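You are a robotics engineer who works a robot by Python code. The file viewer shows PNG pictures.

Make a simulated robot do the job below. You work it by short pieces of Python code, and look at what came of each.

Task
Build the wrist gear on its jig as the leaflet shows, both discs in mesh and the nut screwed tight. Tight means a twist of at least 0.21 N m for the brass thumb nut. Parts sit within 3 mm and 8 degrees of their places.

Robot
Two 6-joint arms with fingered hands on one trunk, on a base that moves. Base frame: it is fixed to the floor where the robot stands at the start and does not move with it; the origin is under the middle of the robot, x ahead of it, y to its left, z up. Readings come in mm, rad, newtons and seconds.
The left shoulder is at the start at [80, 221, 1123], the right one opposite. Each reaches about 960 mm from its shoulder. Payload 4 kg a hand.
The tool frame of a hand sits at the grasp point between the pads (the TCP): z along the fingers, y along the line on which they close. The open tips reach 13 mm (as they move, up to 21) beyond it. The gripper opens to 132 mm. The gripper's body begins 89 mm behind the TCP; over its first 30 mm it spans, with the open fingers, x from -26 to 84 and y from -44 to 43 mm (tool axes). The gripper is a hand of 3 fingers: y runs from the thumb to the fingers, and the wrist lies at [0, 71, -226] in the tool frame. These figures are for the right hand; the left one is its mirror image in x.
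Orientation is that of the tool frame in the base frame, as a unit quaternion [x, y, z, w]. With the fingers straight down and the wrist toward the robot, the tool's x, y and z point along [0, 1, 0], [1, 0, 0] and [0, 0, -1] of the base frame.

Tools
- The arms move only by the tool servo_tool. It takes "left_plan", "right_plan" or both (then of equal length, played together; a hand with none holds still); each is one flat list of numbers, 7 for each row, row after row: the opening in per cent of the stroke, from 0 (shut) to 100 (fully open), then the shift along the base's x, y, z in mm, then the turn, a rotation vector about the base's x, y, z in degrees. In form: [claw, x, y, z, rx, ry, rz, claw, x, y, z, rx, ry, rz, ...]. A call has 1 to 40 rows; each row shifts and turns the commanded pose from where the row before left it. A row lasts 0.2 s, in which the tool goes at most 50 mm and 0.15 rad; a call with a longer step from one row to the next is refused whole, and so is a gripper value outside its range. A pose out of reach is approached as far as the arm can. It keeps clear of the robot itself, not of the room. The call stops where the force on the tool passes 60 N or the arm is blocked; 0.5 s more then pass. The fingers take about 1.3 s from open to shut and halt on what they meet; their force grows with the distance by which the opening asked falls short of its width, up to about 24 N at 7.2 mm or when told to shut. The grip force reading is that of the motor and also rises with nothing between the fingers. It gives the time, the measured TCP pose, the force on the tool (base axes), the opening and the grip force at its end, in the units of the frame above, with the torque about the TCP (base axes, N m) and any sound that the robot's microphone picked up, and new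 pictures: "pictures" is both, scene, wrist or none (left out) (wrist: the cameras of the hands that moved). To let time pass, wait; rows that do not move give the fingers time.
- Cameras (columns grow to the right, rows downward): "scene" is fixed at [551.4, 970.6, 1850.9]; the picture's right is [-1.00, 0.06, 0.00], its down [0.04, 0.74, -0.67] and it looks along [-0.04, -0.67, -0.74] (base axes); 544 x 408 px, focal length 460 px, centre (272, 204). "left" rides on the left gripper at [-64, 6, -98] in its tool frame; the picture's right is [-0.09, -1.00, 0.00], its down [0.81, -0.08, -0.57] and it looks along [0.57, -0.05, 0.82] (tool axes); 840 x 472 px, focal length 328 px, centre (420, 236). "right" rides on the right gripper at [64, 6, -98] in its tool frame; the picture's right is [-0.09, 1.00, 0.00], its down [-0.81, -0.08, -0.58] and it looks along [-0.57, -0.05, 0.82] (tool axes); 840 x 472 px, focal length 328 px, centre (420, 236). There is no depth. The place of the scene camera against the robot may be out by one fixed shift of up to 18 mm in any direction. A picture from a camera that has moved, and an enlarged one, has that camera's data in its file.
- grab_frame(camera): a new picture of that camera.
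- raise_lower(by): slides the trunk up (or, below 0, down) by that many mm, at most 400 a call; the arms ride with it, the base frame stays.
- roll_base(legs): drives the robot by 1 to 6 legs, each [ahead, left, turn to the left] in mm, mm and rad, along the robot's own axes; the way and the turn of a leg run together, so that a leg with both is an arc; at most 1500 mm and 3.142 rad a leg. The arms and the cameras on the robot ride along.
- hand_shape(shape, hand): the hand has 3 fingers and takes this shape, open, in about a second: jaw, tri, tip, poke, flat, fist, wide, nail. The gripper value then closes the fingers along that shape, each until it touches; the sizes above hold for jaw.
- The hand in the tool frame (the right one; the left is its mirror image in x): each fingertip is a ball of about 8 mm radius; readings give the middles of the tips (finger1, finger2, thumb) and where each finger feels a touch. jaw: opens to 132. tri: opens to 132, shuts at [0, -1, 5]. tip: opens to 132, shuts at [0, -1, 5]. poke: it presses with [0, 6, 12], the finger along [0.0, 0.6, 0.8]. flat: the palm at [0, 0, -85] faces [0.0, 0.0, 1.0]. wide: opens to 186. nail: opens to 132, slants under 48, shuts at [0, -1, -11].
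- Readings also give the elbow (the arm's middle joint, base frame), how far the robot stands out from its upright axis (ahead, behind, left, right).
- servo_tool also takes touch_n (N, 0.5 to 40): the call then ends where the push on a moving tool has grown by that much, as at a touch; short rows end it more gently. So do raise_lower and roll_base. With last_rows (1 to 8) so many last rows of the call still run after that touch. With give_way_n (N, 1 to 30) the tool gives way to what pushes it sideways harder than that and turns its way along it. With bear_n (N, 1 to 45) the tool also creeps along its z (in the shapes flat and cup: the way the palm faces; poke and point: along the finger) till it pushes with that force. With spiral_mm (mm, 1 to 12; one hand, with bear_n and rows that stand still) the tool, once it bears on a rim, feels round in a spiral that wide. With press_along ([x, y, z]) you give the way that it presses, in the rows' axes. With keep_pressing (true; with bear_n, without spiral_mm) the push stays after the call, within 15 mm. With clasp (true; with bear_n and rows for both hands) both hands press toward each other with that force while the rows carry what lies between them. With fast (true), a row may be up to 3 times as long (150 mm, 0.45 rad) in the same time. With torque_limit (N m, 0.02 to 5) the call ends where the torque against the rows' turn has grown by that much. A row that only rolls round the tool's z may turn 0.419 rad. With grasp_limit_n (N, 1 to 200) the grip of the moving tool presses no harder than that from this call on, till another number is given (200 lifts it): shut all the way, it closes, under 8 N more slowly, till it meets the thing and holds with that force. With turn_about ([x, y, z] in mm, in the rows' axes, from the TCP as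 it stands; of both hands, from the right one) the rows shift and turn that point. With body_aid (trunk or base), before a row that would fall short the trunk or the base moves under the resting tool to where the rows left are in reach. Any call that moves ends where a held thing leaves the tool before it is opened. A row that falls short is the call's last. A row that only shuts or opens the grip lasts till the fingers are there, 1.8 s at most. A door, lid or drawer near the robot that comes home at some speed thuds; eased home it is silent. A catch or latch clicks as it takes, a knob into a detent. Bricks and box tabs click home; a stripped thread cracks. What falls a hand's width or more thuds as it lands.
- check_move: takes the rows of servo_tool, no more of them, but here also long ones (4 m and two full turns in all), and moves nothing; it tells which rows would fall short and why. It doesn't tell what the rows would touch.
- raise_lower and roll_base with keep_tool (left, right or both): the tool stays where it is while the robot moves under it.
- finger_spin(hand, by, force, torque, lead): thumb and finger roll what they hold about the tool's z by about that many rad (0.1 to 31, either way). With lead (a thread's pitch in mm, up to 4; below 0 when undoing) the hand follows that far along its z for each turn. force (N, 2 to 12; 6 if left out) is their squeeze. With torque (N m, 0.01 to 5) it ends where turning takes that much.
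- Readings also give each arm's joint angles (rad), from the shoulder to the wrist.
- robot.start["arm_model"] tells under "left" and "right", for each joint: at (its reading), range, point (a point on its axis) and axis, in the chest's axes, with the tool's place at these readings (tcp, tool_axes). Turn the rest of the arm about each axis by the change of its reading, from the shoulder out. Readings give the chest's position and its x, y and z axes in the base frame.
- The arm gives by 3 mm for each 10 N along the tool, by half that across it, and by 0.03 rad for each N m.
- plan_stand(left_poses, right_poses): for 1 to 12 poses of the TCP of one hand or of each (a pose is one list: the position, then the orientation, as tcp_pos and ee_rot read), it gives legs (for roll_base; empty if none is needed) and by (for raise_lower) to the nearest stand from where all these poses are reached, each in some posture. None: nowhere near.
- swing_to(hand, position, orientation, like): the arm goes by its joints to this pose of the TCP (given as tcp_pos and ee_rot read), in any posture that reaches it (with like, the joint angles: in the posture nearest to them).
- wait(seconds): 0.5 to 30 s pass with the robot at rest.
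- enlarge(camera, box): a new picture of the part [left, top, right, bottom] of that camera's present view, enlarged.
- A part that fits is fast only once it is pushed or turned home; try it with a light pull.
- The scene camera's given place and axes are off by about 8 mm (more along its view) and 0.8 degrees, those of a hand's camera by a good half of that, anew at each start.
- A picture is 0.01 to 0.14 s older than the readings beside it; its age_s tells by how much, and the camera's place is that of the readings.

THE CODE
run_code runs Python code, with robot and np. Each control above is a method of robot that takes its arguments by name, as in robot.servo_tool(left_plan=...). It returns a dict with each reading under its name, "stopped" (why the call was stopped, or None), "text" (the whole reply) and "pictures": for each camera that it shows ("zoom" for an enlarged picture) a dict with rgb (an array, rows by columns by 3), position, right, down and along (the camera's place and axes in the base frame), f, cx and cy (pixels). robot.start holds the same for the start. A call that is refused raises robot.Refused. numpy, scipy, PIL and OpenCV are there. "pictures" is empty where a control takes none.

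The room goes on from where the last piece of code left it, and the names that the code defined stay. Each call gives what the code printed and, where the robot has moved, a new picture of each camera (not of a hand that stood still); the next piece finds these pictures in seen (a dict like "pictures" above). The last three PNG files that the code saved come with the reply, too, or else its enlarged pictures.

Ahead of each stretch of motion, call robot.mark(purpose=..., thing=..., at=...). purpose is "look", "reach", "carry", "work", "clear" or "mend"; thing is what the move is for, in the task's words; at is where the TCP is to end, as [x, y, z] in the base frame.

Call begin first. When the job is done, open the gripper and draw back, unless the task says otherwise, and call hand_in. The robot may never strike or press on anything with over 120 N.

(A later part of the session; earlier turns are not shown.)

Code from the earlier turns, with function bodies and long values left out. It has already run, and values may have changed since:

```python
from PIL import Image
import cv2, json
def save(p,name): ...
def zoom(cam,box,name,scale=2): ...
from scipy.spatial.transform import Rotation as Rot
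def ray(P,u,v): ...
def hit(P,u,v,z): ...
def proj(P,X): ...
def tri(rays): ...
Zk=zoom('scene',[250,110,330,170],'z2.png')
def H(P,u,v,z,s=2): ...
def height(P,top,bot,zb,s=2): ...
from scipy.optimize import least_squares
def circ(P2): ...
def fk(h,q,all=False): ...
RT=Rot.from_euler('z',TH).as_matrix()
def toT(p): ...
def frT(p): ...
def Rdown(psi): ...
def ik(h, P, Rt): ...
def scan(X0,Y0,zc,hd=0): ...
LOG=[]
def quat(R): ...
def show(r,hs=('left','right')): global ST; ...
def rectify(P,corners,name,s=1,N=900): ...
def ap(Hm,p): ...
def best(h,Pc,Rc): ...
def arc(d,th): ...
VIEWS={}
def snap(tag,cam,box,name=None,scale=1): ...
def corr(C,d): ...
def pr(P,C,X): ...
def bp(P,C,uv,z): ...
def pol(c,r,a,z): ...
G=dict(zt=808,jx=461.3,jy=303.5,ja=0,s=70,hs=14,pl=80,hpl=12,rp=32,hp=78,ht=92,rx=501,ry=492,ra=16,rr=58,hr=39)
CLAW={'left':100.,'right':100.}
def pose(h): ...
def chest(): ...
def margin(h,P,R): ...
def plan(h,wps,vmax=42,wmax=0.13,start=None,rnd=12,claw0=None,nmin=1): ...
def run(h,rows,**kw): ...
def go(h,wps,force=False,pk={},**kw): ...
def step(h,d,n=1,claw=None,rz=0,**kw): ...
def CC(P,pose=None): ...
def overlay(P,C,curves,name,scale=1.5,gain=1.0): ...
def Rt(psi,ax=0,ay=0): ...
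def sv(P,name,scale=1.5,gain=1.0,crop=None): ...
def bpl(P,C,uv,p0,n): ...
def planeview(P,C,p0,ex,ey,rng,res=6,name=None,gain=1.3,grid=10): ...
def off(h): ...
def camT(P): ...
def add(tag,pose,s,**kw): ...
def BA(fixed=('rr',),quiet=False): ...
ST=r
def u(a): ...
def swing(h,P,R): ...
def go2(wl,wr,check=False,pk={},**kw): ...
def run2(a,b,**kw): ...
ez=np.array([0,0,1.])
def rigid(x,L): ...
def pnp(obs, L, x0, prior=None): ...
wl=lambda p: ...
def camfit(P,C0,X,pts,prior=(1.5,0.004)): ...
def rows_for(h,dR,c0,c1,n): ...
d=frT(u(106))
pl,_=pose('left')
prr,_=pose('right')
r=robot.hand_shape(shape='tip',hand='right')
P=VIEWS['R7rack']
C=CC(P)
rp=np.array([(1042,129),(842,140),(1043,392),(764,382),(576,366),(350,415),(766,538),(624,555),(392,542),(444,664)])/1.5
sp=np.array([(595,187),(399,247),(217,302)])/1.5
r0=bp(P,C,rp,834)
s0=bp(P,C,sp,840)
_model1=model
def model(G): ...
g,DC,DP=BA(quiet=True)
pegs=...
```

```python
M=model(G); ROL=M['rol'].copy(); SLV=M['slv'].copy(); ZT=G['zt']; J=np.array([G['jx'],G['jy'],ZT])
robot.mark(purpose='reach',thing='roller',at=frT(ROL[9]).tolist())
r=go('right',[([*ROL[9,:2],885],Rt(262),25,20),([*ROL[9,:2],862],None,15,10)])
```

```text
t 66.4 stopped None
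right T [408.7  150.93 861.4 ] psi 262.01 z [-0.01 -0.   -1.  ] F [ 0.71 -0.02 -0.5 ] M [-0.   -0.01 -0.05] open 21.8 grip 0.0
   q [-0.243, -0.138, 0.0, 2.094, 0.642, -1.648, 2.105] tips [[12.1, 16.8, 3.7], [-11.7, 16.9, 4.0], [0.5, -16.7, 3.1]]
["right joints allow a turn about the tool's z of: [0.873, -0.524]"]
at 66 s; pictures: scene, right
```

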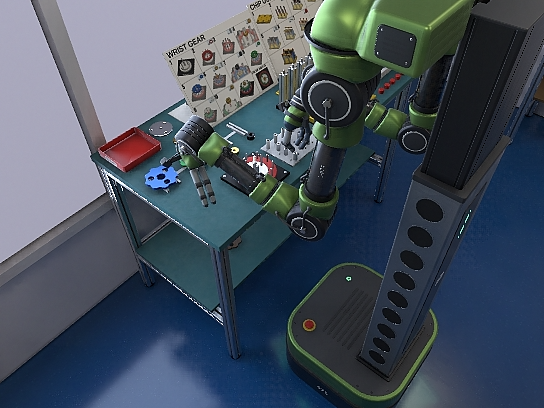

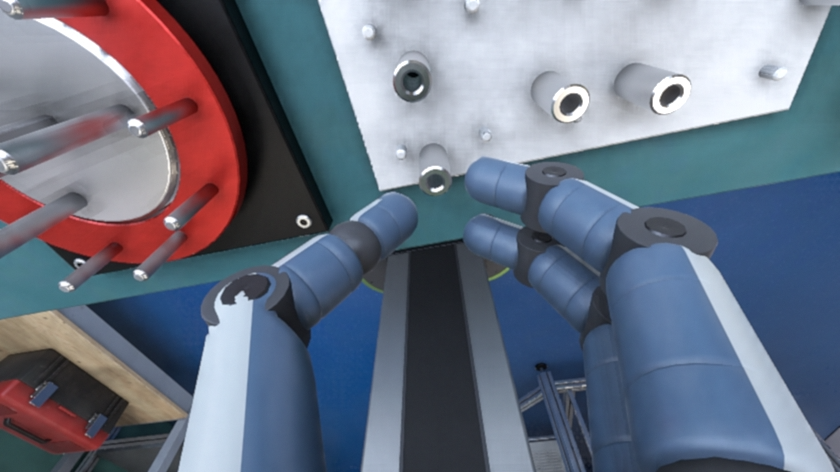

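```python
Z=snap('R8rack','right',[330,0,720,230],'z1.png',1.5); P=snap('R8all','right',[0,0,840,472]); 
p0=toT(P['tcp']); R=RT.T@P['R']; C=CC(P)
for n,uv,x in [('thPIP',(245,290),11.5),('f1PIP',(664,228),23),('f1DIP',(554,173),21.5),('thDIP',(355,243),0),('thtip',(394,218),0),('f1tip',(492,183),12),('f2tip',(486,236),-12)]:
    print(n,R.T@(bpl(P,C,uv,p0+R[:,0]*x,R[:,0])[0]-p0))
print('cam in tool',R.T@(C[0]-p0))
```

```text
thPIP [ 11.5  -47.37 -42.11]
f1PIP [ 23.    43.94 -43.92]
f1DIP [ 21.5   32.87 -12.58]
thDIP [ -0.   -28.58  -9.89]
thtip [ -0.   -16.39   4.26]
f1tip [12.   18.68  2.87]
f2tip [-12.    17.89   5.74]
cam in tool [ 63.19  -1.14 -98.19]
at 66 s; pictures: z1.png
```

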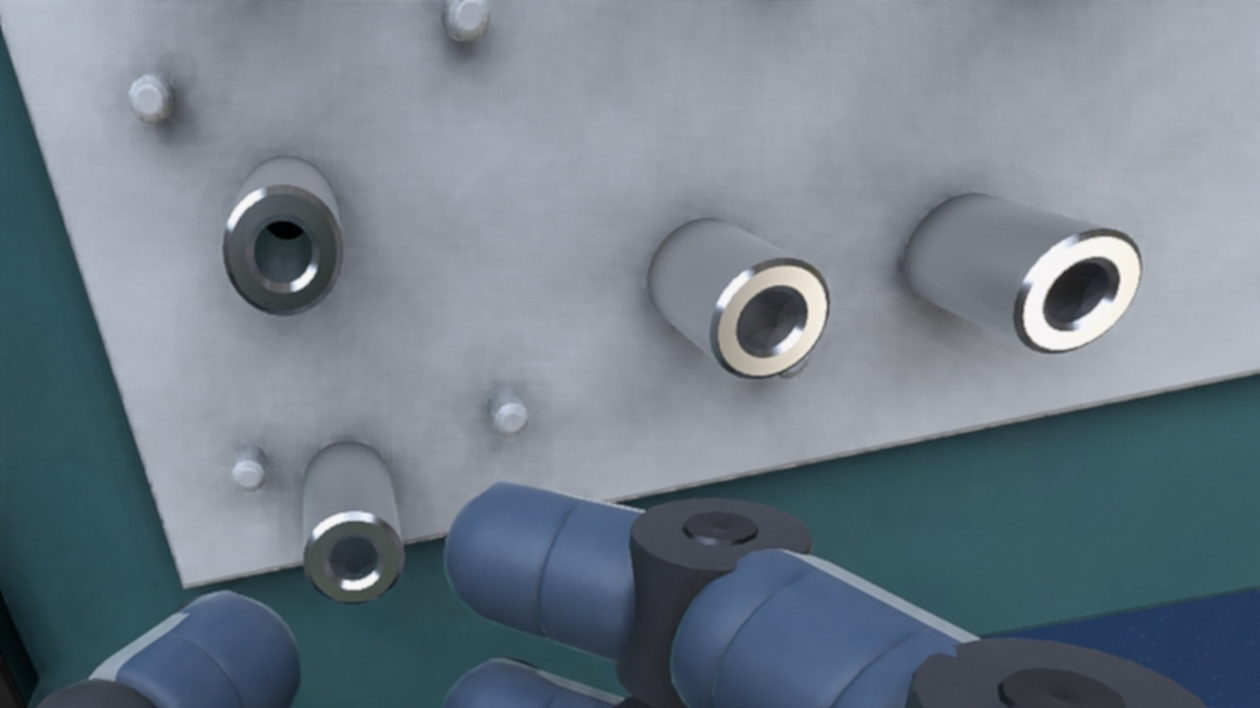

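```python
def spheres(t,h='right'):
    S_=[]
    ch=[([0,-t,4],[0,-t-12,-10.5],[0,-43-0.3*t,-42],[0,-28,-92])]+[([s,t,4.5],[s,t+14,-12.5],[s,39+0.3*t,-43],[s,28,-92]) for s in (12,-12)]
    for c in ch:
        c=np.array(c,float); rr=[8.3,8.8,10.5,10.5]
        for i in range(3):
            for a in np.linspace(0,1,8): S_.append([*(c[i]*(1-a)+c[i+1]*a),rr[i]*(1-a)+rr[i+1]*a])
    return np.array(S_)
def clear(P,R,t,obs):
    S_=spheres(t); X=P+S_[:,:3]@R.T; O=np.array(obs)
    dr=np.linalg.norm(X[:,None,:2]-O[None,:,:2],axis=2)-O[None,:,2]; dz=X[:,None,2]-O[None,:,3]
    d=np.where((dr>0)&(dz>0),np.hypot(dr,dz),np.maximum(dr,dz))-S_[:,3:4]
    return d.min()
PINA=18+G['ja']+36*np.arange(10); PIN=pol(J,58,PINA,ZT+58)
JOB=[[*p[:2],4,p[2]] for p in M['opin']]+[[J[0],J[1],4,ZT+89],[J[0],J[1],7,ZT+66]]
psis=np.r_[np.arange(140,211,10),np.arange(230,321,10)]
print('psi   ',psis)
for k in range(10):
    obs=JOB+[[*PIN[j,:2],7,ZT+58] for j in range(10) if j!=k]; row=[]
    for psi in psis:
        R=Rt(psi); P=np.array([*PIN[k,:2],ZT+58+2-6+4])-R[:,1]*4
        m=min(margin('right',P,R)[1],margin('right',P+45*ez,R)[1]); row.append('%3d'%clear(P,R,15.5,obs) if m>0.05 else '  -')
    print('pin%d %3d'%(k,PINA[k]),' '.join(row))
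for k in range(10):
    obs=[[*ROL[j,:2],7,ROL[j,2]] for j in range(10) if j!=k]+[[*s[:2],6.5,s[2]] for s in SLV]; row=[]
    for psi in psis:
        R=Rt(psi); P=ROL[k]+[0,0,-2]-R[:,1]*3.3
        m=min(margin('right',P,R)[1],margin('right',P+60*ez,R)[1]); row.append('%3d'%clear(P,R,17.5,obs) if m>0.05 else '  -')
    print('rol%d    '%k,' '.join(row))
```

```text
psi    [140 150 160 170 180 190 200 210 230 240 250 260 270 280 290 300 310 320]
pin0  17  -5  -9 -11  -7  -2  -4  -8   -  -4  -1   0   2   5   1  -1  -3  -3   -
pin1  53  -1   1   4   2   0   0   0   - -10  -9  -4  -1  -6 -10  -8  -3   0   -
pin2  89   0  -2  -3  -3   0   3   4   1   -   0   1   4   6   4   1   0   0   -
pin3 125   3   9   6   2   0  -3  -3  -2   -  -3  -8 -10  -6  -1  -5 -10  -9   -
pin4 161   3   0  -5  -9 -10  -5  -1   1   -  -3  -1   2   5   2   0  -1   -   -
pin5 197  -1   1   4   4   5   0  -1   2   -  -4   0  -2  -3  -2   0   3   -   -
pin6 233   0  -2  -3  -3   0  -4  -9   -  -1   0   4   8   5   1  -1   -   -   -
pin7 269  -4  -1   0   2   0  -3  -3   -   4   0  -3  -8 -12  -7  -3   -   -   -
pin8 305  -5  -1   0  -5  -6  -3   0   -  -3  -3  -1   2   6   9   4   -   -   -
pin9 341   0  -1   0   4   2   0   0   -   4   3   0  -2  -3  -2   0  -4   -   -
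rol0       6   9  11   -   -  13  12  11   2  -1  -4  -4   -   -   -   -   -   -
rol1       6   9   9   7   -   -   4   0  -1   0   1   0   0   -   -   -   -   -
rol2      23  18  13   -   -   9  12  16  19  16  15  16   -   -   -   -   -   -
rol3       0   0   1   4   -   -   0   0   2   0  -1   0   3   -   -   -   -   -
rol4      -1  -6  -8  -7  -2   -   -  -1   0   3   6   3   1   -   -   -   -   -
rol5      -6  -5  -3   0   0   -   -  -8   0   3   5   8   5   1   -   -   -   -
rol6       2   3   0  -2   -   -   4   9   3  -1  -4  -6  -5   -   -   -   -   -
rol7       7  10   9   6   5   -   -   0  -3  -3  -1   1   0   -   -   -   -   -
rol8       1   0  -4  -6  -7  -4   -   -   3   7  10  12   9   6   -   -   -   -
rol9      10   6   1  -1  -2  -1   -   -  15  19  16  14  14  13   -   -   -   -
at 66 s; pictures: none, as the robot has not moved
```

```python
add('R8rack','R8',1.5,rol=[(353,559),(283,251),(771,320),(1080,291)])
g,DC,DP=BA(quiet=True); G.update(g); M=model(G); ROL=M['rol'].copy(); SLV=M['slv'].copy(); ZT=G['zt']; J=np.array([G['jx'],G['jy'],ZT])
PINA=18+G['ja']+36*np.arange(10); PIN=pol(J,58,PINA,ZT+58); JOB=[[*p[:2],4,p[2]] for p in M['opin']]+[[J[0],J[1],4,ZT+89],[J[0],J[1],7,ZT+66]]
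TILT=-2.5; psis=np.arange(228,296,4)
PO=[5,9,1,3,7,6,8,0,4,2]; done=[]; PPSI={}
for k in PO:
    obs=JOB+[[*PIN[j,:2],7 if j in done else 3,ZT+58] for j in range(10) if j!=k]; row=[]
    for psi in psis:
        R=Rt(psi,TILT); P=np.array([*PIN[k,:2],ZT+58+4-6+4])-R[:,1]*4
        m=min(margin('right',P,R)[1],margin('right',P+45*ez,R)[1]); row.append(clear(P,R,15.5,obs) if m>0.06 else -99)
    sc=np.minimum(row,4)-0.03*abs(psis-255); i=int(np.argmax(sc)); PPSI[k]=int(psis[i]); print('pin',k,psis[i],round(row[i],1)); done.append(k)
left=list(range(10)); RO=[]; RPSI={}
for n in range(10):
    bestc=None
    for k in (left if n else [9]):
        obs=[[*ROL[j,:2],7,ROL[j,2]] for j in left if j!=k]+[[*s[:2],6.5,s[2]] for s in SLV]
        for psi in psis:
            R=Rt(psi,TILT); P=ROL[k]+[0,0,-2]-R[:,1]*3.3
            if min(margin('right',P,R)[1],margin('right',P+50*ez,R)[1])<0.08: continue
            c=clear(P,R,17.5,obs); sc=min(c,7)-0.03*abs(psi-PPSI[PO[n]])
            if bestc is None or sc>bestc[0]: bestc=(sc,k,int(psi),c)
    print('roller',bestc[1:]); RO.append(bestc[1]); RPSI[bestc[1]]=bestc[2]; left.remove(bestc[1])
```

```text
R8rack rol [(9, -1.0, -3.0), (8, 0.0, -2.0), (7, -0.0, -2.0), (6, 2.0, -5.0)]
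rms 0.76 zt=799.37(0.53) jx=462.83(0.51) jy=294.74(0.57) ja=-0.40(0.10) s=70.07(0.09) hs=12.68(0.24) pl=79.79(0.09) hpl=10.84(0.24) rp=32.00(0.08) hp=76.66(0.25) ht=88.64(0.27) rx=508.74(0.56) ry=481.31(0.64) ra=15.22(0.10) hr=37.79(0.28) rx2=519.97(0.59) ry2=475.24(0.66) ra2=17.70(0.13) rx4=510.13(0.63) ry4=481.04(0.75) ra4=15.37(0.15) rx5=519.57(0.56) ry5=474.90(0.60) ra5=17.47(0.12) ox0=500.16(0.80) oy0=-0.40(0.73) ox1=509.24(0.76) oy1=36.54(0.70) ox2=444.79(0.82) oy2=-2.96(0.71) ox3=465.06(0.74) oy3=56.87(0.67) ox4=480.62(0.70) oy4=96.42(0.65) ox5=484.01(0.66) oy5=148.91(0.65) ox6=424.97(0.72) oy6=61.13(0.66) ox7=429.69(0.68) oy7=96.33(0.62) ox8=449.94(0.62) oy8=151.24(0.61) ox9=409.92(0.63) oy9=150.96(0.60) sx0=516.07(0.71) sy0=84.63(0.68) sx1=516.53(0.67) sy1=124.53(0.66) sx2=517.01(0.63) sy2=164.39(0.63) hro=34.08(0.31) hsl=40.67(0.37) rx6=462.26(0.52) ry6=294.72(0.59) ra6=15.65(0.13) rz6=20.21(0.21)
left [-3.05 -0.78  2.78] [ 0.37 -0.26 -0.24] sd [0.64 0.55 0.67]
right [-6.68  1.22  1.55] [-0.05  0.15 -0.57] sd [0.71 0.67 0.68]
scene [5.47 9.76 3.87] [ 0.26 -0.09  0.84] sd [2.9  2.38 1.75]
pin 5 292 4.6
pin 9 248 4.3
pin 1 256 -1.0
pin 3 280 -0.6
pin 7 228 5.0
pin 6 256 9.1
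pin 8 264 4.1
pin 0 264 4.4
pin 4 264 4.1
pin 2 260 4.6
roller (9, 284, np.float64(12.052879977261739))
roller (2, 248, np.float64(14.185713399104547))
roller (5, 256, np.float64(7.896610848524382))
roller (8, 280, np.float64(15.972639990641955))
roller (4, 248, np.float64(7.523470666942609))
roller (3, 256, np.float64(13.986537041303201))
roller (6, 228, np.float64(4.558354826030989))
roller (7, 264, np.float64(61.244230137497524))
roller (0, 228, np.float64(3.1393158599164224))
roller (1, 236, np.float64(7.720074766201076))
at 66 s; pictures: none, as the robot has not moved
```

```python
def grasp_pose(k,psi,top=None,depth=6.5,yo=3.3):
    R=Rt(psi,TILT); top=ROL[k] if top is None else top
    return top-[0,0,depth]-R@[0,yo,4.2],R
Pg,Rg=grasp_pose(9,280)
robot.mark(purpose='reach',thing='roller',at=frT(Pg).tolist())
r=go('right',[(Pg+20*ez,Rg,16,8),(Pg,None,16,9)],pictures='none')
Za=snap('R9a','right',[350,110,540,280],'z1.png',1)
r=run('right',[[0,0,0,0,0,0,0]],grasp_limit_n=2.5,pictures='none')
Zb=snap('R9b','right',[350,110,540,280],'z2.png',1)
```

```text
t 68.2 stopped None
right T [408.72 154.25 831.5 ] psi 279.85 z [ 0.01 -0.04 -1.  ] F [-0.99  0.17 -0.3 ] M [0.   0.01 0.03] open 19.9 grip 0.0
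   q [-0.267, -0.096, 0.0, 1.97, 0.667, -1.759, 1.827] tips [[11.5, 17.9, 4.8], [-11.8, 18.2, 4.9], [-0.8, -20.8, 4.1]]
["right joints allow a turn about the tool's z of: [1.047, -0.349]"]
t 69.4 stopped None
right T [408.93 154.18 831.8 ] psi 279.85 z [ 0.01 -0.04 -1.  ] F [0.  0.  0.1] M [ 0.01 -0.01  0.  ] open 3.5 grip 2.8
   q [-0.265, -0.096, 0.0, 1.97, 0.667, -1.759, 1.826] tips [[12.1, 10.1, 5.6], [-12.0, 10.9, 5.6], [-0.8, -11.9, 3.9]]
["right joints allow a turn about the tool's z of: [1.047, -0.349]"]
{'right_touch': [[5.5, 6.7, 4.7], [-6.8, 7.1, 5.6], [-0.6, -3.1, 4.0]]}
at 69 s; pictures: scene, right, z1.png, z2.png
```

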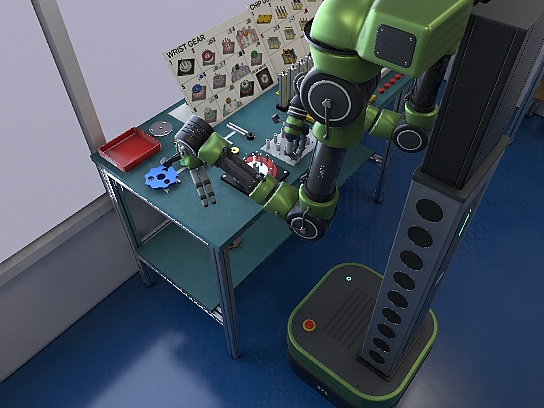

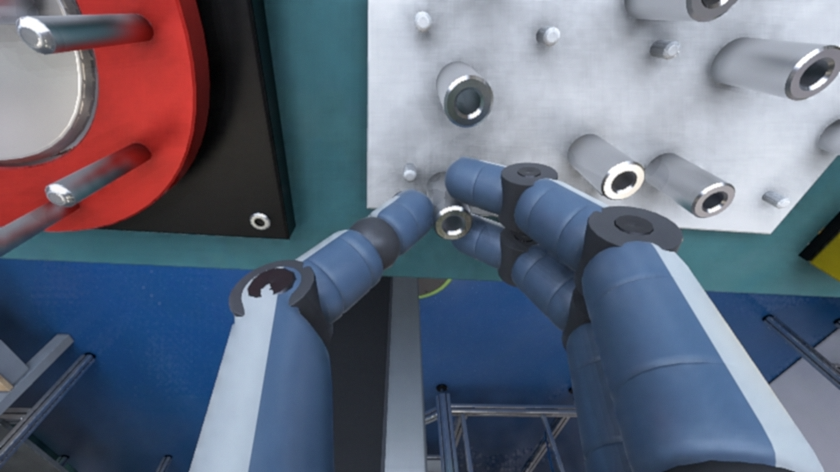

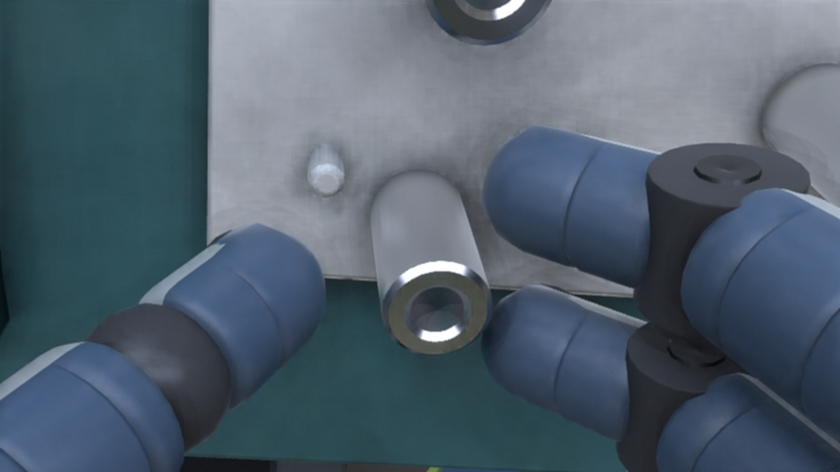

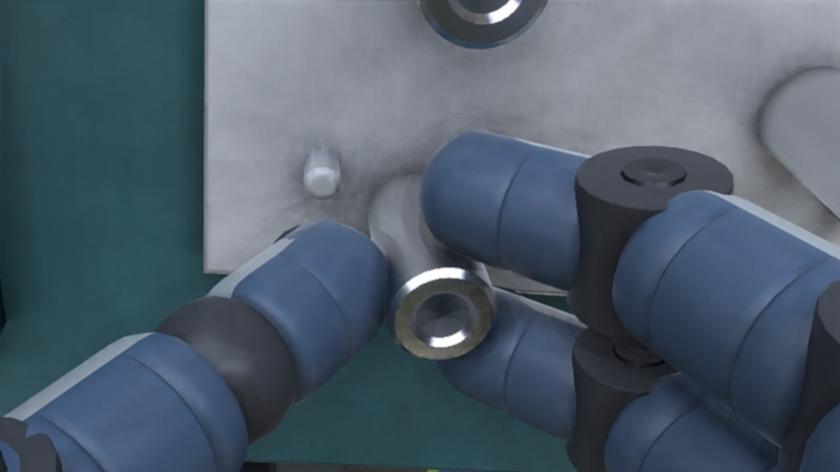

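```python
RING=np.array([G['rx6'],G['ry6'],G['ra6']])
def pins(ring=None):
    ring=RING if ring is None else ring; return pol(ring[:2],58,ring[2]+36*np.arange(10),ZT+58)
def seg_d(a,b,c):
    a,b,c=[np.array(v[:2]) for v in (a,b,c)]; t=np.clip((c-a)@(b-a)/((b-a)@(b-a)),0,1); return np.linalg.norm(a+t*(b-a)-c)
HOLD=np.array([0,3.9,4.6]); BELOW=23.5
def carry_roller(k,gap=6,corr_=(0,0),**kw):
    R=Rt(PPSI[k],TILT); tgt=pins()[k]; Ph=tgt+[corr_[0],corr_[1],gap+BELOW]-R@HOLD; p,_=pose('right')
    over=seg_d(p,Ph,J)<52; zc=Ph[2]+(33 if over else 7); dirn=(Ph-p)*[1,1,0]; L=np.linalg.norm(dirn); dirn/=L
    w=[(p+42*ez,None,0,18),(np.array([*(p+dirn*min(40,L/3))[:2],zc]),None,0,34),(np.array([*Ph[:2],zc]),R,0,36),(Ph,None,0,10)]
    robot.mark(purpose='carry',thing='roller',at=frT(Ph-[0,0,gap+26]).tolist())
    return go('right',w,**kw)
r=carry_roller(5)
def box(cam,X,w,h=None):
    P=seen_cam(cam); c=pr(P,CC(P),X)[0]; h=h or w*472/840; W,Hh=(544,408) if cam=='scene' else (840,472)
    x0=min(max(c[0]-w/2,0),W-w); y0=min(max(c[1]-h/2,0),Hh-h); return [x0,y0,x0+w,y0+h]
def seen_cam(cam):
    P=robot.grab_frame(camera=cam)['pictures'][cam]; P['cam']=cam
    if cam!='scene': P['tcp']=np.array(ST[cam+'_tcp_pos']); P['R']=Rot.from_quat(ST[cam+'_ee_rot']).as_matrix()
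    return P
Za=snap('Ra','right',box('right',pins()[5]+[0,0,5],230),'z1.png',1.5)
Zb=snap('La','left',box('left',pins()[5]+[0,0,5],140),'z2.png',1.5)
```

```text
t 71.6 stopped None
right T [405.01 283.94 890.9 ] psi 291.88 z [ 0.02 -0.04 -1.  ] F [-0.49  0.23 -0.1 ] M [-0.02  0.01 -0.02] open 3.5 grip 2.9
   q [-0.586, 0.105, 0.0, 1.929, 0.663, -1.819, 2.005] tips [[12.1, 10.1, 5.6], [-12.0, 10.9, 5.6], [-0.8, -11.9, 3.9]]
["right joints allow a turn about the tool's z of: [1.047, -0.175]"]
{'right_touch': [[5.9, 7.1, 4.7], [-6.3, 6.7, 5.0], [-1.4, -2.5, 5.7]]}
at 72 s; pictures: scene, right, z1.png, z2.png
```

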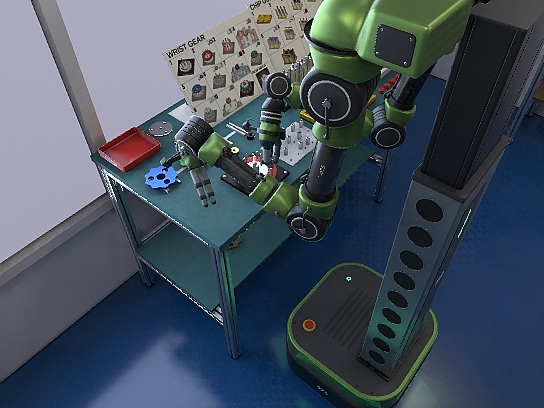

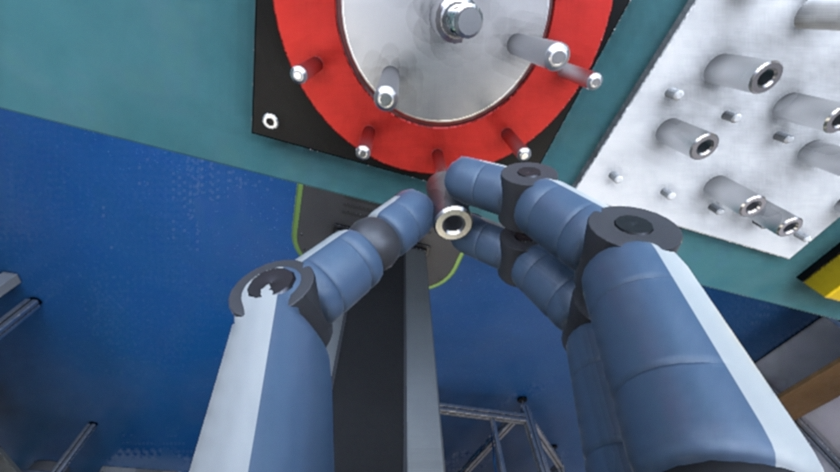

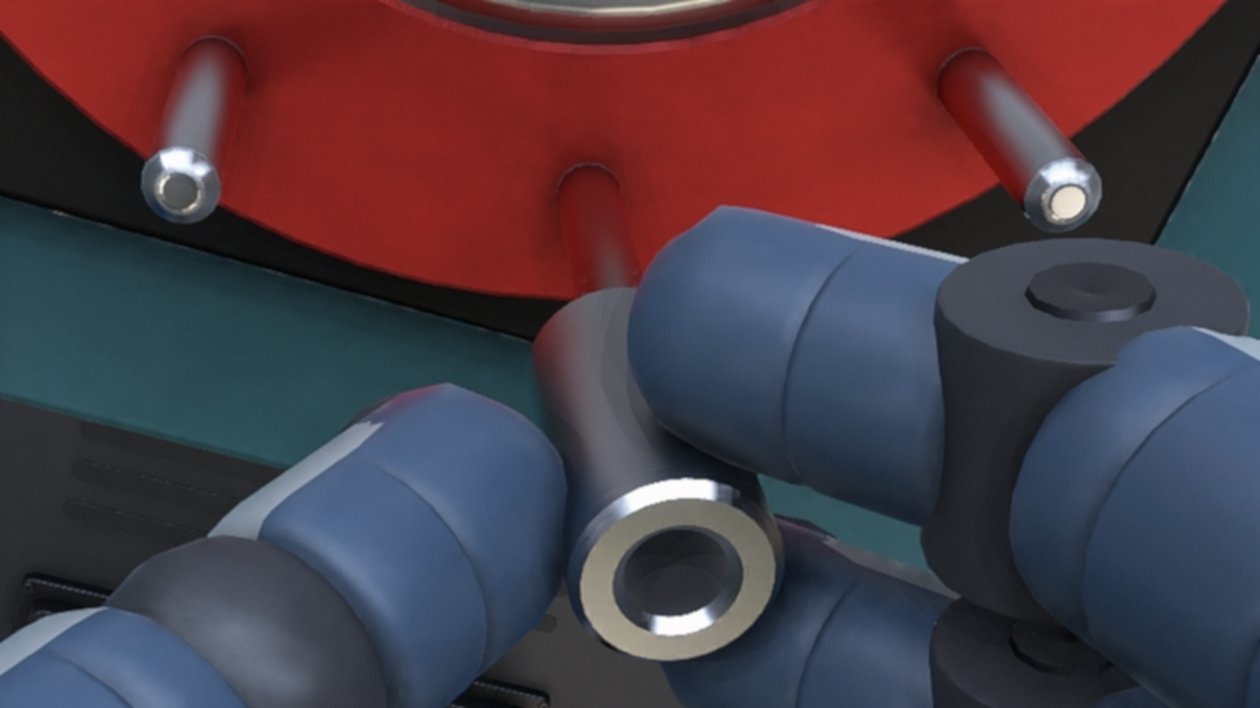

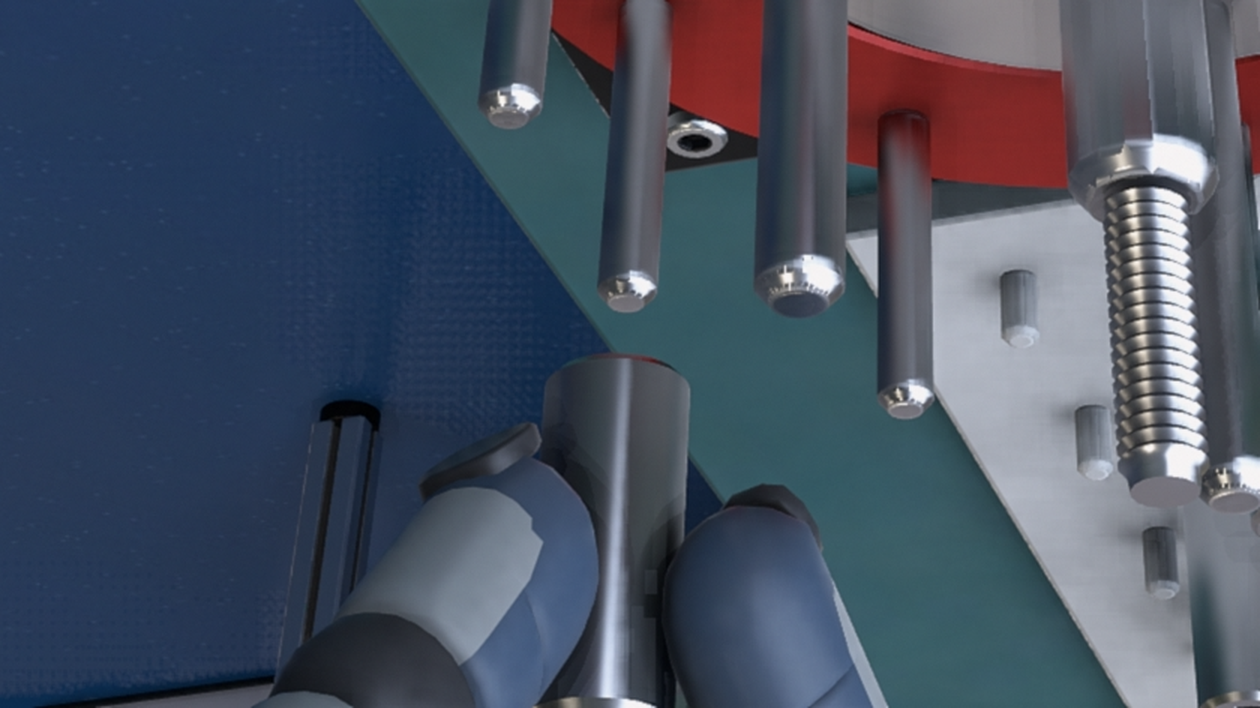

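```python
def insert(dxy=(0,0),gap=7,depth=26,steer=(0,0),**kw):
    c=CLAW['right']; rows=[[c,*frT([dxy[0],dxy[1],-(gap-3)*0.6]),0,0,0],[c,0,0,-(gap-3)*0.4,0,0,0]]
    rows+=[[c,0,0,-z,0,0,0] for z in (2,2,2,3)]; rest=depth-6; n=int(np.ceil(rest/5))
    for i in range(n):
        s=np.array(steer)/2 if i>=n-2 else np.zeros(2); rows.append([c,*frT([s[0],s[1],-rest/n]),0,0,0])
    return run('right',rows,touch_n=3,**kw)
r=insert((0.4,0),gap=7.5,depth=26,steer=2.3*u(287)[:2],pictures='none')
Zb=snap('La','left',[320,290,560,472],'z2.png',1.5)
```

```text
t 74.1 stopped None
right T [405.44 281.6  857.8 ] psi 291.88 z [ 0.02 -0.04 -1.  ] F [-0.77  0.23 -0.1 ] M [ 0.    0.   -0.01] open 3.6 grip 2.8
   q [-0.581, 0.079, 0.0, 1.857, 0.651, -1.744, 1.941] tips [[12.0, 10.4, 5.0], [-12.0, 10.9, 5.6], [-0.8, -11.9, 3.9]]
["right joints allow a turn about the tool's z of: [1.047, -0.349]"]
{'right_touch': [[5.4, 6.9, 4.6], [-7.2, 7.1, 5.3], [-0.3, -3.1, 5.3]]}
at 74 s; pictures: scene, right, z2.png
```

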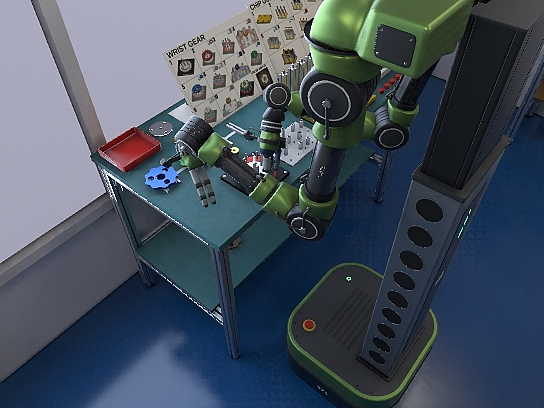

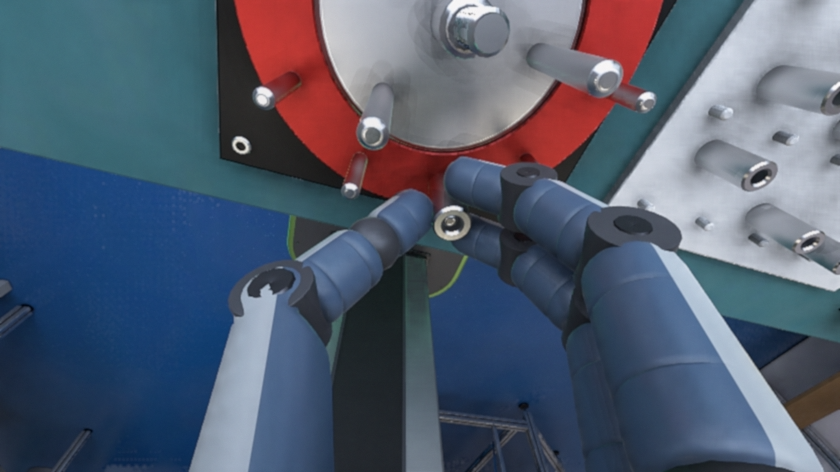

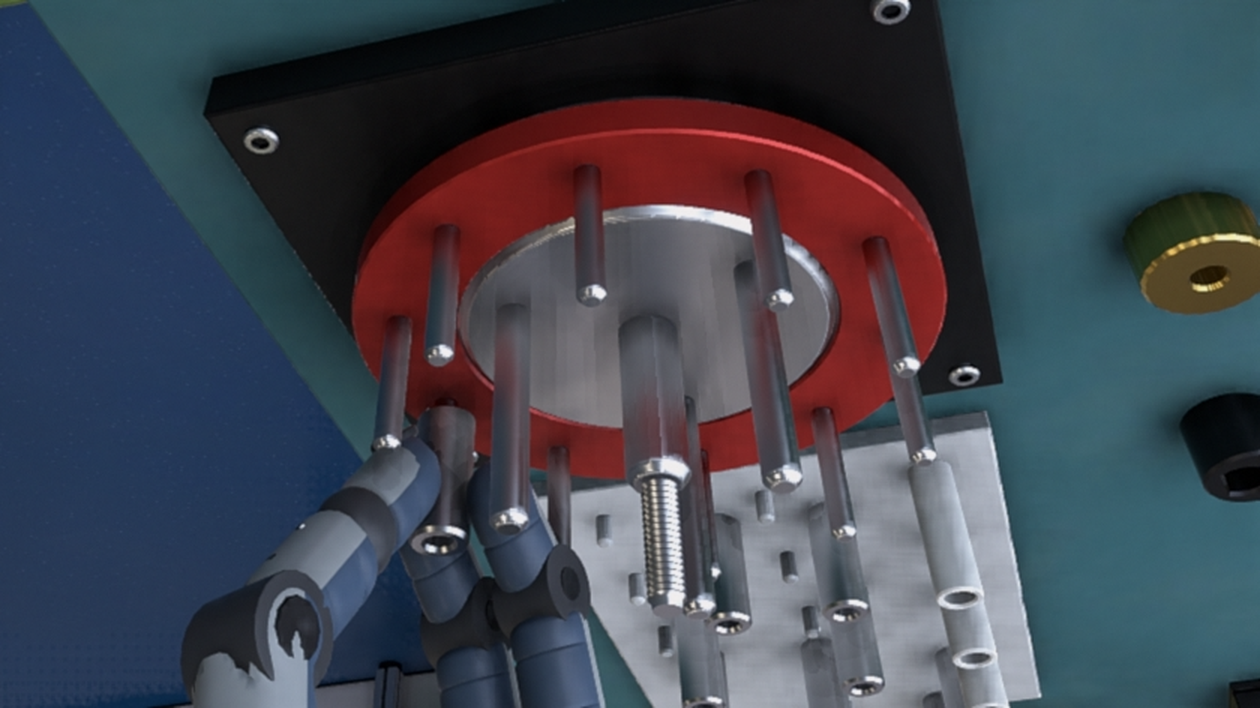

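```python
M=model(G); XJ=np.r_[M['screw'],M['opin'],M['thr'],M['ctop']]
def ringfit(P,jigpts,ringpts,s=1.5,h=58,x0=None):
    C=camfit(P,CC(P),XJ,np.array(jigpts)/s); pts=np.array(ringpts)/s; x0=RING.copy() if x0 is None else x0
    f=lambda x:pr(P,C,pol(x[:2],58,x[2]+36*np.arange(10),ZT+h)); pp=f(x0); I=[int(np.argmin(np.linalg.norm(pp-p,axis=1))) for p in pts]
    s_=least_squares(lambda x:np.r_[(f(x)[I]-pts).ravel(),(x[:2]-J[:2])/0.6],x0); print('ring',s_.x-[*J[:2],18+G['ja']],I,s_.fun.round(1)); return s_.x
RING=ringfit(VIEWS['La'],[(261,140),(891,11),(964,376),(204,115),(1002,382),(511,525),(785,484),(699,610),(667,609)],[(592,298),(780,304),(907,371),(924,459),(845,534),(386,446),(439,358)])
```

```text
camfit [1, 0, 3, 9, 11, 5, 4, 6, 7] [-0.22  0.15 -0.5 ] [ 0.    0.08 -0.03] res [ 1.   0.3 -0.2 -1.3 -0.1 -1.1  1.1 -0.7  0.2 -0.3 -1.   1.2 -1.1  0.9 -0.5  1.9  1.  -0.4]
ring [ 0.04 -0.18 -1.53] [2, 1, 0, 9, 8, 4, 3] [ 0.3  0.3 -0.4 -0.3 -0.5 -1.  -0.3  0.1 -0.5  0.5  0.9  0.3  0.4 -0.5  0.1 -0.3]
at 74 s; pictures: none, as the robot has not moved
```

```python
def hover_pics(k,tag):
    tgt=pins()[k]; ims=[]
    for cam,w in (('right',230),('left',140)):
        P=snap(tag+cam,cam,box(cam,tgt+[0,0,2],w)); C=CC(P); v=(tgt-C[0])*[1,1,0]; v/=np.linalg.norm(v); ex=np.array([v[1],-v[0],0])
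        print(cam,'picture right = bench',ex[:2])
        planeview(P,C,tgt,ex,-ez,[-24,24,-36,36],11,'t.png',gain=1.25,grid=0); im=np.array(Image.open('t.png'))
        for x in range(-20,21):
            for y in (0,im.shape[0]-1,int(36*11)): cv2.line(im,(int((x+24)*11),y-(8 if x%5==0 else 3)),(int((x+24)*11),y+(8 if x%5==0 else 3)),(255,255,0),1)
        for x,col in ((-7,(0,255,255)),(7,(0,255,255)),(-3,(0,255,0)),(3,(0,255,0))):
            for y in range(0,im.shape[0],12): cv2.circle(im,(int((x+24)*11),y),1,col,-1)
        ims.append(im)
    Image.fromarray(np.concatenate(ims,1)).save('hover.png')
def to_roller(k,release=True,top=None,psi=None,thing='roller',**kw):
    Pg,Rg=grasp_pose(k,RPSI[k] if psi is None else psi,top,**kw); p,R=pose('right')
    if release:
        robot.mark(purpose='clear',thing=thing,at=frT(p+30*ez).tolist())
        run('right',[[14,0,0,0,0,0,0]],pictures='none')
    over=seg_d(p,Pg,J)<75; zc=ZT+(108 if over else 92); dirn=(Pg-p)*[1,1,0]; L=np.linalg.norm(dirn); dirn/=L
    robot.mark(purpose='reach',thing=thing,at=frT(Pg).tolist())
    return go('right',[(np.array([*p[:2],max(p[2]+22,zc-10)]),None,14,18),(np.array([*(p+dirn*25)[:2],zc]),None,15,30),(np.array([*(Pg-dirn*12)[:2],zc-4]),Rg,16,40),(Pg+26*ez,None,16,22),(Pg+8*ez,None,16,14),(Pg,None,16,7)],pictures='none')
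def pinch(n=2.5):
    r=run('right',[[0,0,0,0,0,0,0]],grasp_limit_n=n,pictures='none'); t=r.get('right_touch')
    assert t and all(x is not None for x in t) and abs(t[0][1]-t[1][1])<4.5,'bad grip'
    return r
import io,contextlib
def show(r,hs=('left','right'),brief=True):
    global ST; ST=r; LOG.append({k:v for k,v in r.items() if k!='pictures'})
    for h in hs:
        R=RT.T@Rot.from_quat(r[h+'_ee_rot']).as_matrix()
        print('t',r['time'],h,toT(r[h+'_tcp_pos']).round(1),'psi %.1f'%(np.degrees(np.arctan2(R[1,1],R[0,1]))%360),'F',toT(r[h+'_contact_force']).round(1),'open',r[h+'_opening'],'grip',r[h+'_grasp_force'],*(['tips',r[h+'_fingertips'],'touch',r[h+'_touch']] if r.get(h+'_touch') else []))
    if r['stopped']: print('STOPPED',r['stopped'])
    extra=[l for l in r['text'].split('\n') if not any(l.startswith(k) for k in ['left_','right_','time','trunk travel','robot x','stands out','chest','left joints allow','right joints allow','stopped'])]
    if extra: print(extra)
r=step('right',1.5*u(287),1,pictures='none')
r=to_roller(2); r=pinch(); RING[2]+=1.2
r=carry_roller(9,gap=5,pictures='none'); hover_pics(9,'h2')
Zb=snap('La','left',[320,290,560,472],'z2.png',1.5)
```

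```text
t 74.6 right [405.9 281.4 857.7] psi 291.9 F [-0.9  1.1 -0.6] open 3.6 grip 2.4 tips [[12.0, 10.4, 5.0], [-12.5, 11.0, 4.5], [-0.8, -11.9, 3.9]] touch [[5.7, 5.9, 4.6], [-6.0, 6.6, 5.3], [-0.7, -3.7, 4.5]]
t 75.7 right [406.5 280.5 857. ] psi 291.9 F [-0.  -0.1 -0.3] open 16.5 grip 0.0
t 79.3 right [445.5  -0.9 832.9] psi 248.2 F [ 0.2  0.8 -0.1] open 17.6 grip 0.2
t 80.5 right [445.6  -0.7 833.2] psi 248.2 F [ 0.2  0.8 -0.1] open 1.3 grip 2.0 tips [[12.4, 11.2, 4.5], [-12.1, 11.0, 6.4], [-0.5, -9.8, 3.9]] touch [[6.0, 7.9, 5.3], [-5.8, 6.8, 5.9], [0.4, -3.3, 6.3]]
t 83.5 right [521.  281.9 890.1] psi 248.2 F [0.1 0.1 0.3] open 1.9 grip 2.7 tips [[12.4, 11.2, 4.5], [-12.1, 11.0, 6.4], [0.2, -10.4, 4.1]] touch [[5.4, 8.5, 4.8], [-6.1, 8.3, 6.0], [-0.4, -2.1, 5.5]]
right picture right = bench [0.2  0.98]
left picture right = bench [-1.    0.01]
at 83 s; pictures: scene, right, t.png, hover.png, z2.png
```

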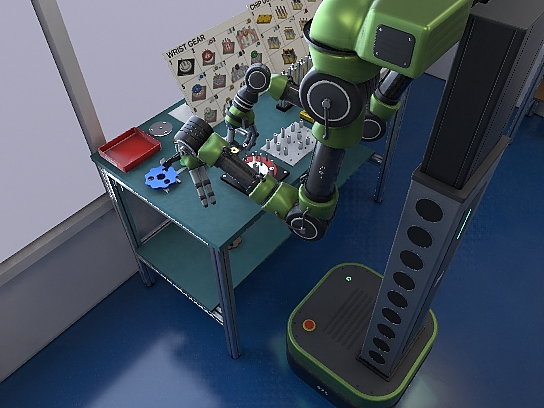

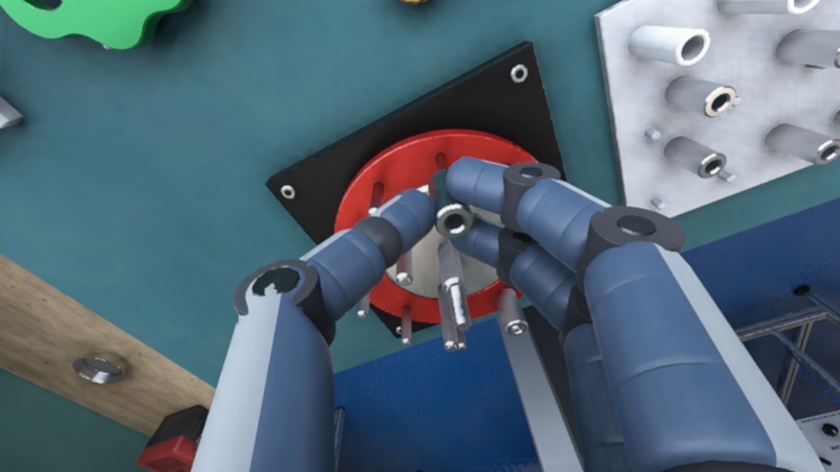

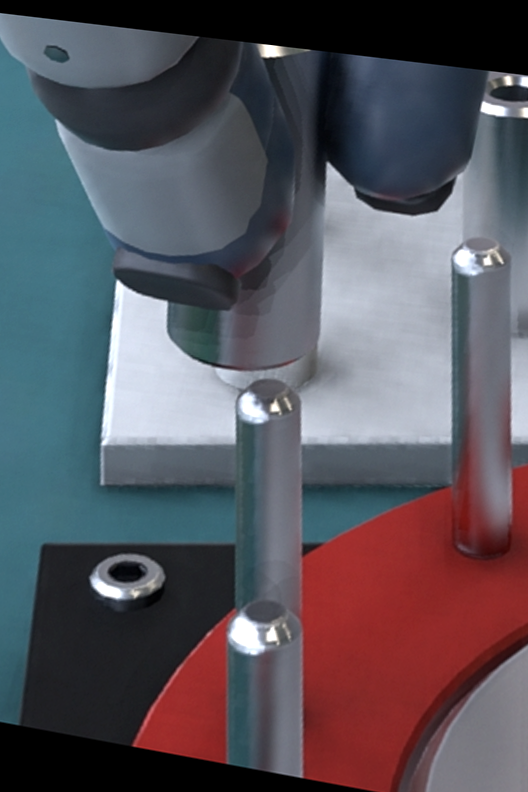

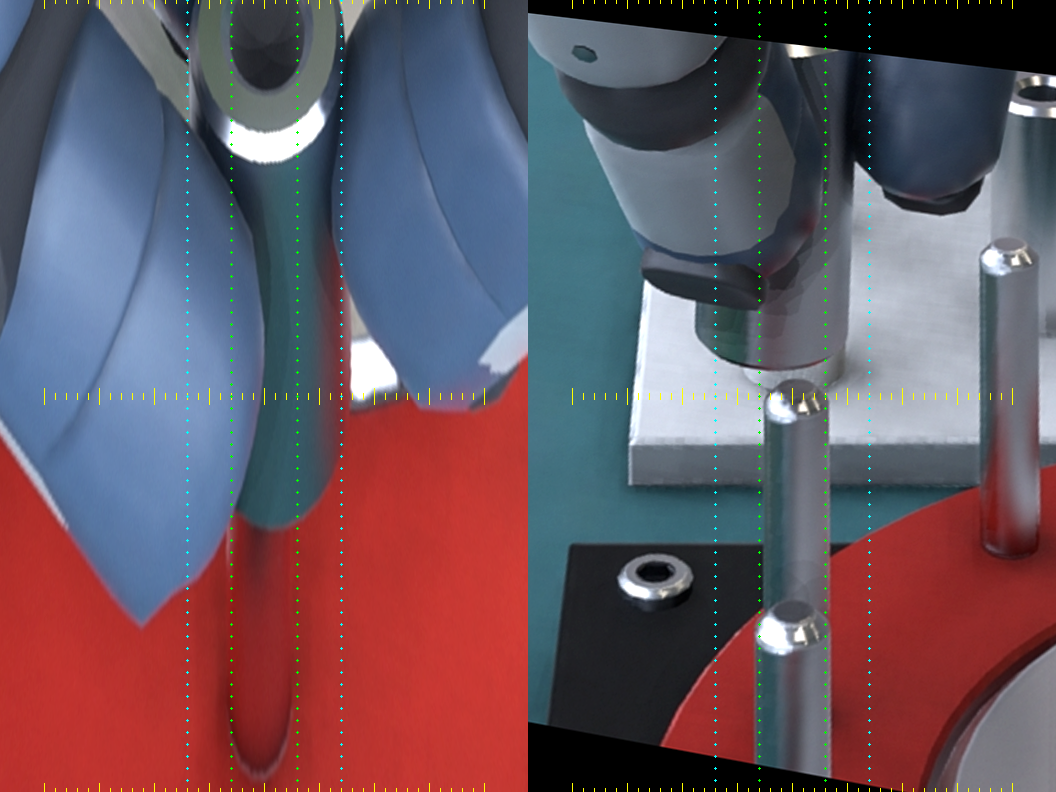

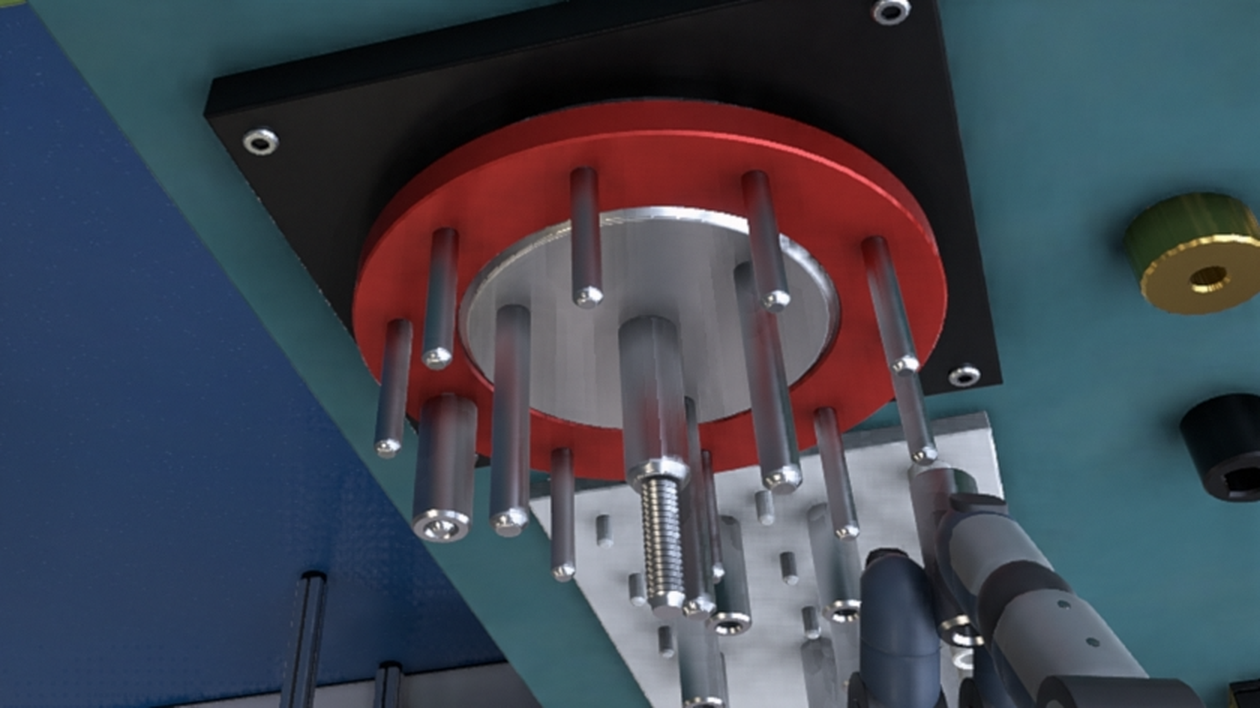

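```python
def hover_pics(k,tag='h',tgt=None,rad=(7,3),rng=(-22,22,-30,26),res=11,w=(230,140),cams=('right','left')):
    tgt=pins()[k] if tgt is None else tgt; ims=[]; global HEX; HEX=[]
    for cam,ww in zip(cams,w):
        P=snap(tag+cam,cam,box(cam,tgt+[0,0,2],ww)); C=CC(P); v=(tgt-C[0])*[1,1,0]; v/=np.linalg.norm(v); ex=np.array([v[1],-v[0],0]); HEX.append(ex[:2])
        print(cam,'picture right = bench',ex[:2])
        im=np.clip(planeview(P,C,tgt,ex,-ez,rng,res,None,grid=0)*1.25,0,255).astype(np.uint8)
        for x in range(int(rng[0])+2,int(rng[1])-1):
            for y in (0,im.shape[0]-1,int(-rng[2]*res)): cv2.line(im,(int((x-rng[0])*res),y-(8 if x%5==0 else 3)),(int((x-rng[0])*res),y+(8 if x%5==0 else 3)),(255,255,0),1)
        for x,col in ((-rad[0],(0,255,255)),(rad[0],(0,255,255)),(-rad[1],(0,255,0)),(rad[1],(0,255,0))):
            for y in range(0,im.shape[0],12): cv2.circle(im,(int((x-rng[0])*res),y),1,col,-1)
        ims.append(im)
    Image.fromarray(np.concatenate(ims,1)).save('hover.png')
def fix(a,b):
    # a,b: how far the part stands to the right of its pin in the two panels (mm)
    return -np.linalg.solve(np.array(HEX),[a,b])
r=insert((-2.3,-0.7),gap=6.5,depth=26,steer=2.3*u(71)[:2],pictures='none')
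RING[2]=18+G['ja']-0.3
r=to_roller(5); r=pinch(); r=carry_roller(1,gap=5,pictures='none'); hover_pics(1)
Zb=snap('La','left',[320,290,560,472],'z2.png',1.5)
```

```text
t 86.0 right [517.8 281.7 856.8] psi 248.1 F [-0.2 -0.3 -0.8] open 1.9 grip 2.2 tips [[12.4, 11.2, 4.5], [-12.1, 11.0, 6.4], [0.2, -10.4, 4.1]] touch [[6.0, 8.6, 4.7], [-6.6, 8.2, 5.2], [-0.1, -3.0, 5.6]]
t 86.9 right [517.7 281.9 856.8] psi 248.1 F [-0.4 -0.8 -0.3] open 18.3 grip 0.1
t 90.0 right [486.9 150.4 830.9] psi 255.9 F [ 0.1 -0.6 -0.4] open 19.5 grip 0.0
t 91.2 right [486.8 150.4 830.9] psi 255.9 F [-0.5 -0.2  0.3] open 3.4 grip 3.4 tips [[11.5, 11.3, 5.0], [-11.9, 10.1, 6.6], [-0.2, -10.7, 3.8]] touch [[4.9, 7.6, 5.0], [-5.8, 6.2, 6.1], [-0.2, -4.8, 5.5]]
t 94.5 right [496.5 347.3 891. ] psi 255.8 F [-0.3  0.  -1.7] open 3.4 grip 2.3 tips [[12.7, 9.9, 5.1], [-11.9, 10.1, 6.6], [-0.2, -10.7, 3.8]] touch [[5.6, 8.4, 4.8], [-5.8, 6.7, 4.8], [-0.2, -3.4, 5.1]]
right picture right = bench [0.07 1.  ]
left picture right = bench [-0.99  0.1 ]
at 94 s; pictures: scene, right, hover.png, z2.png
```

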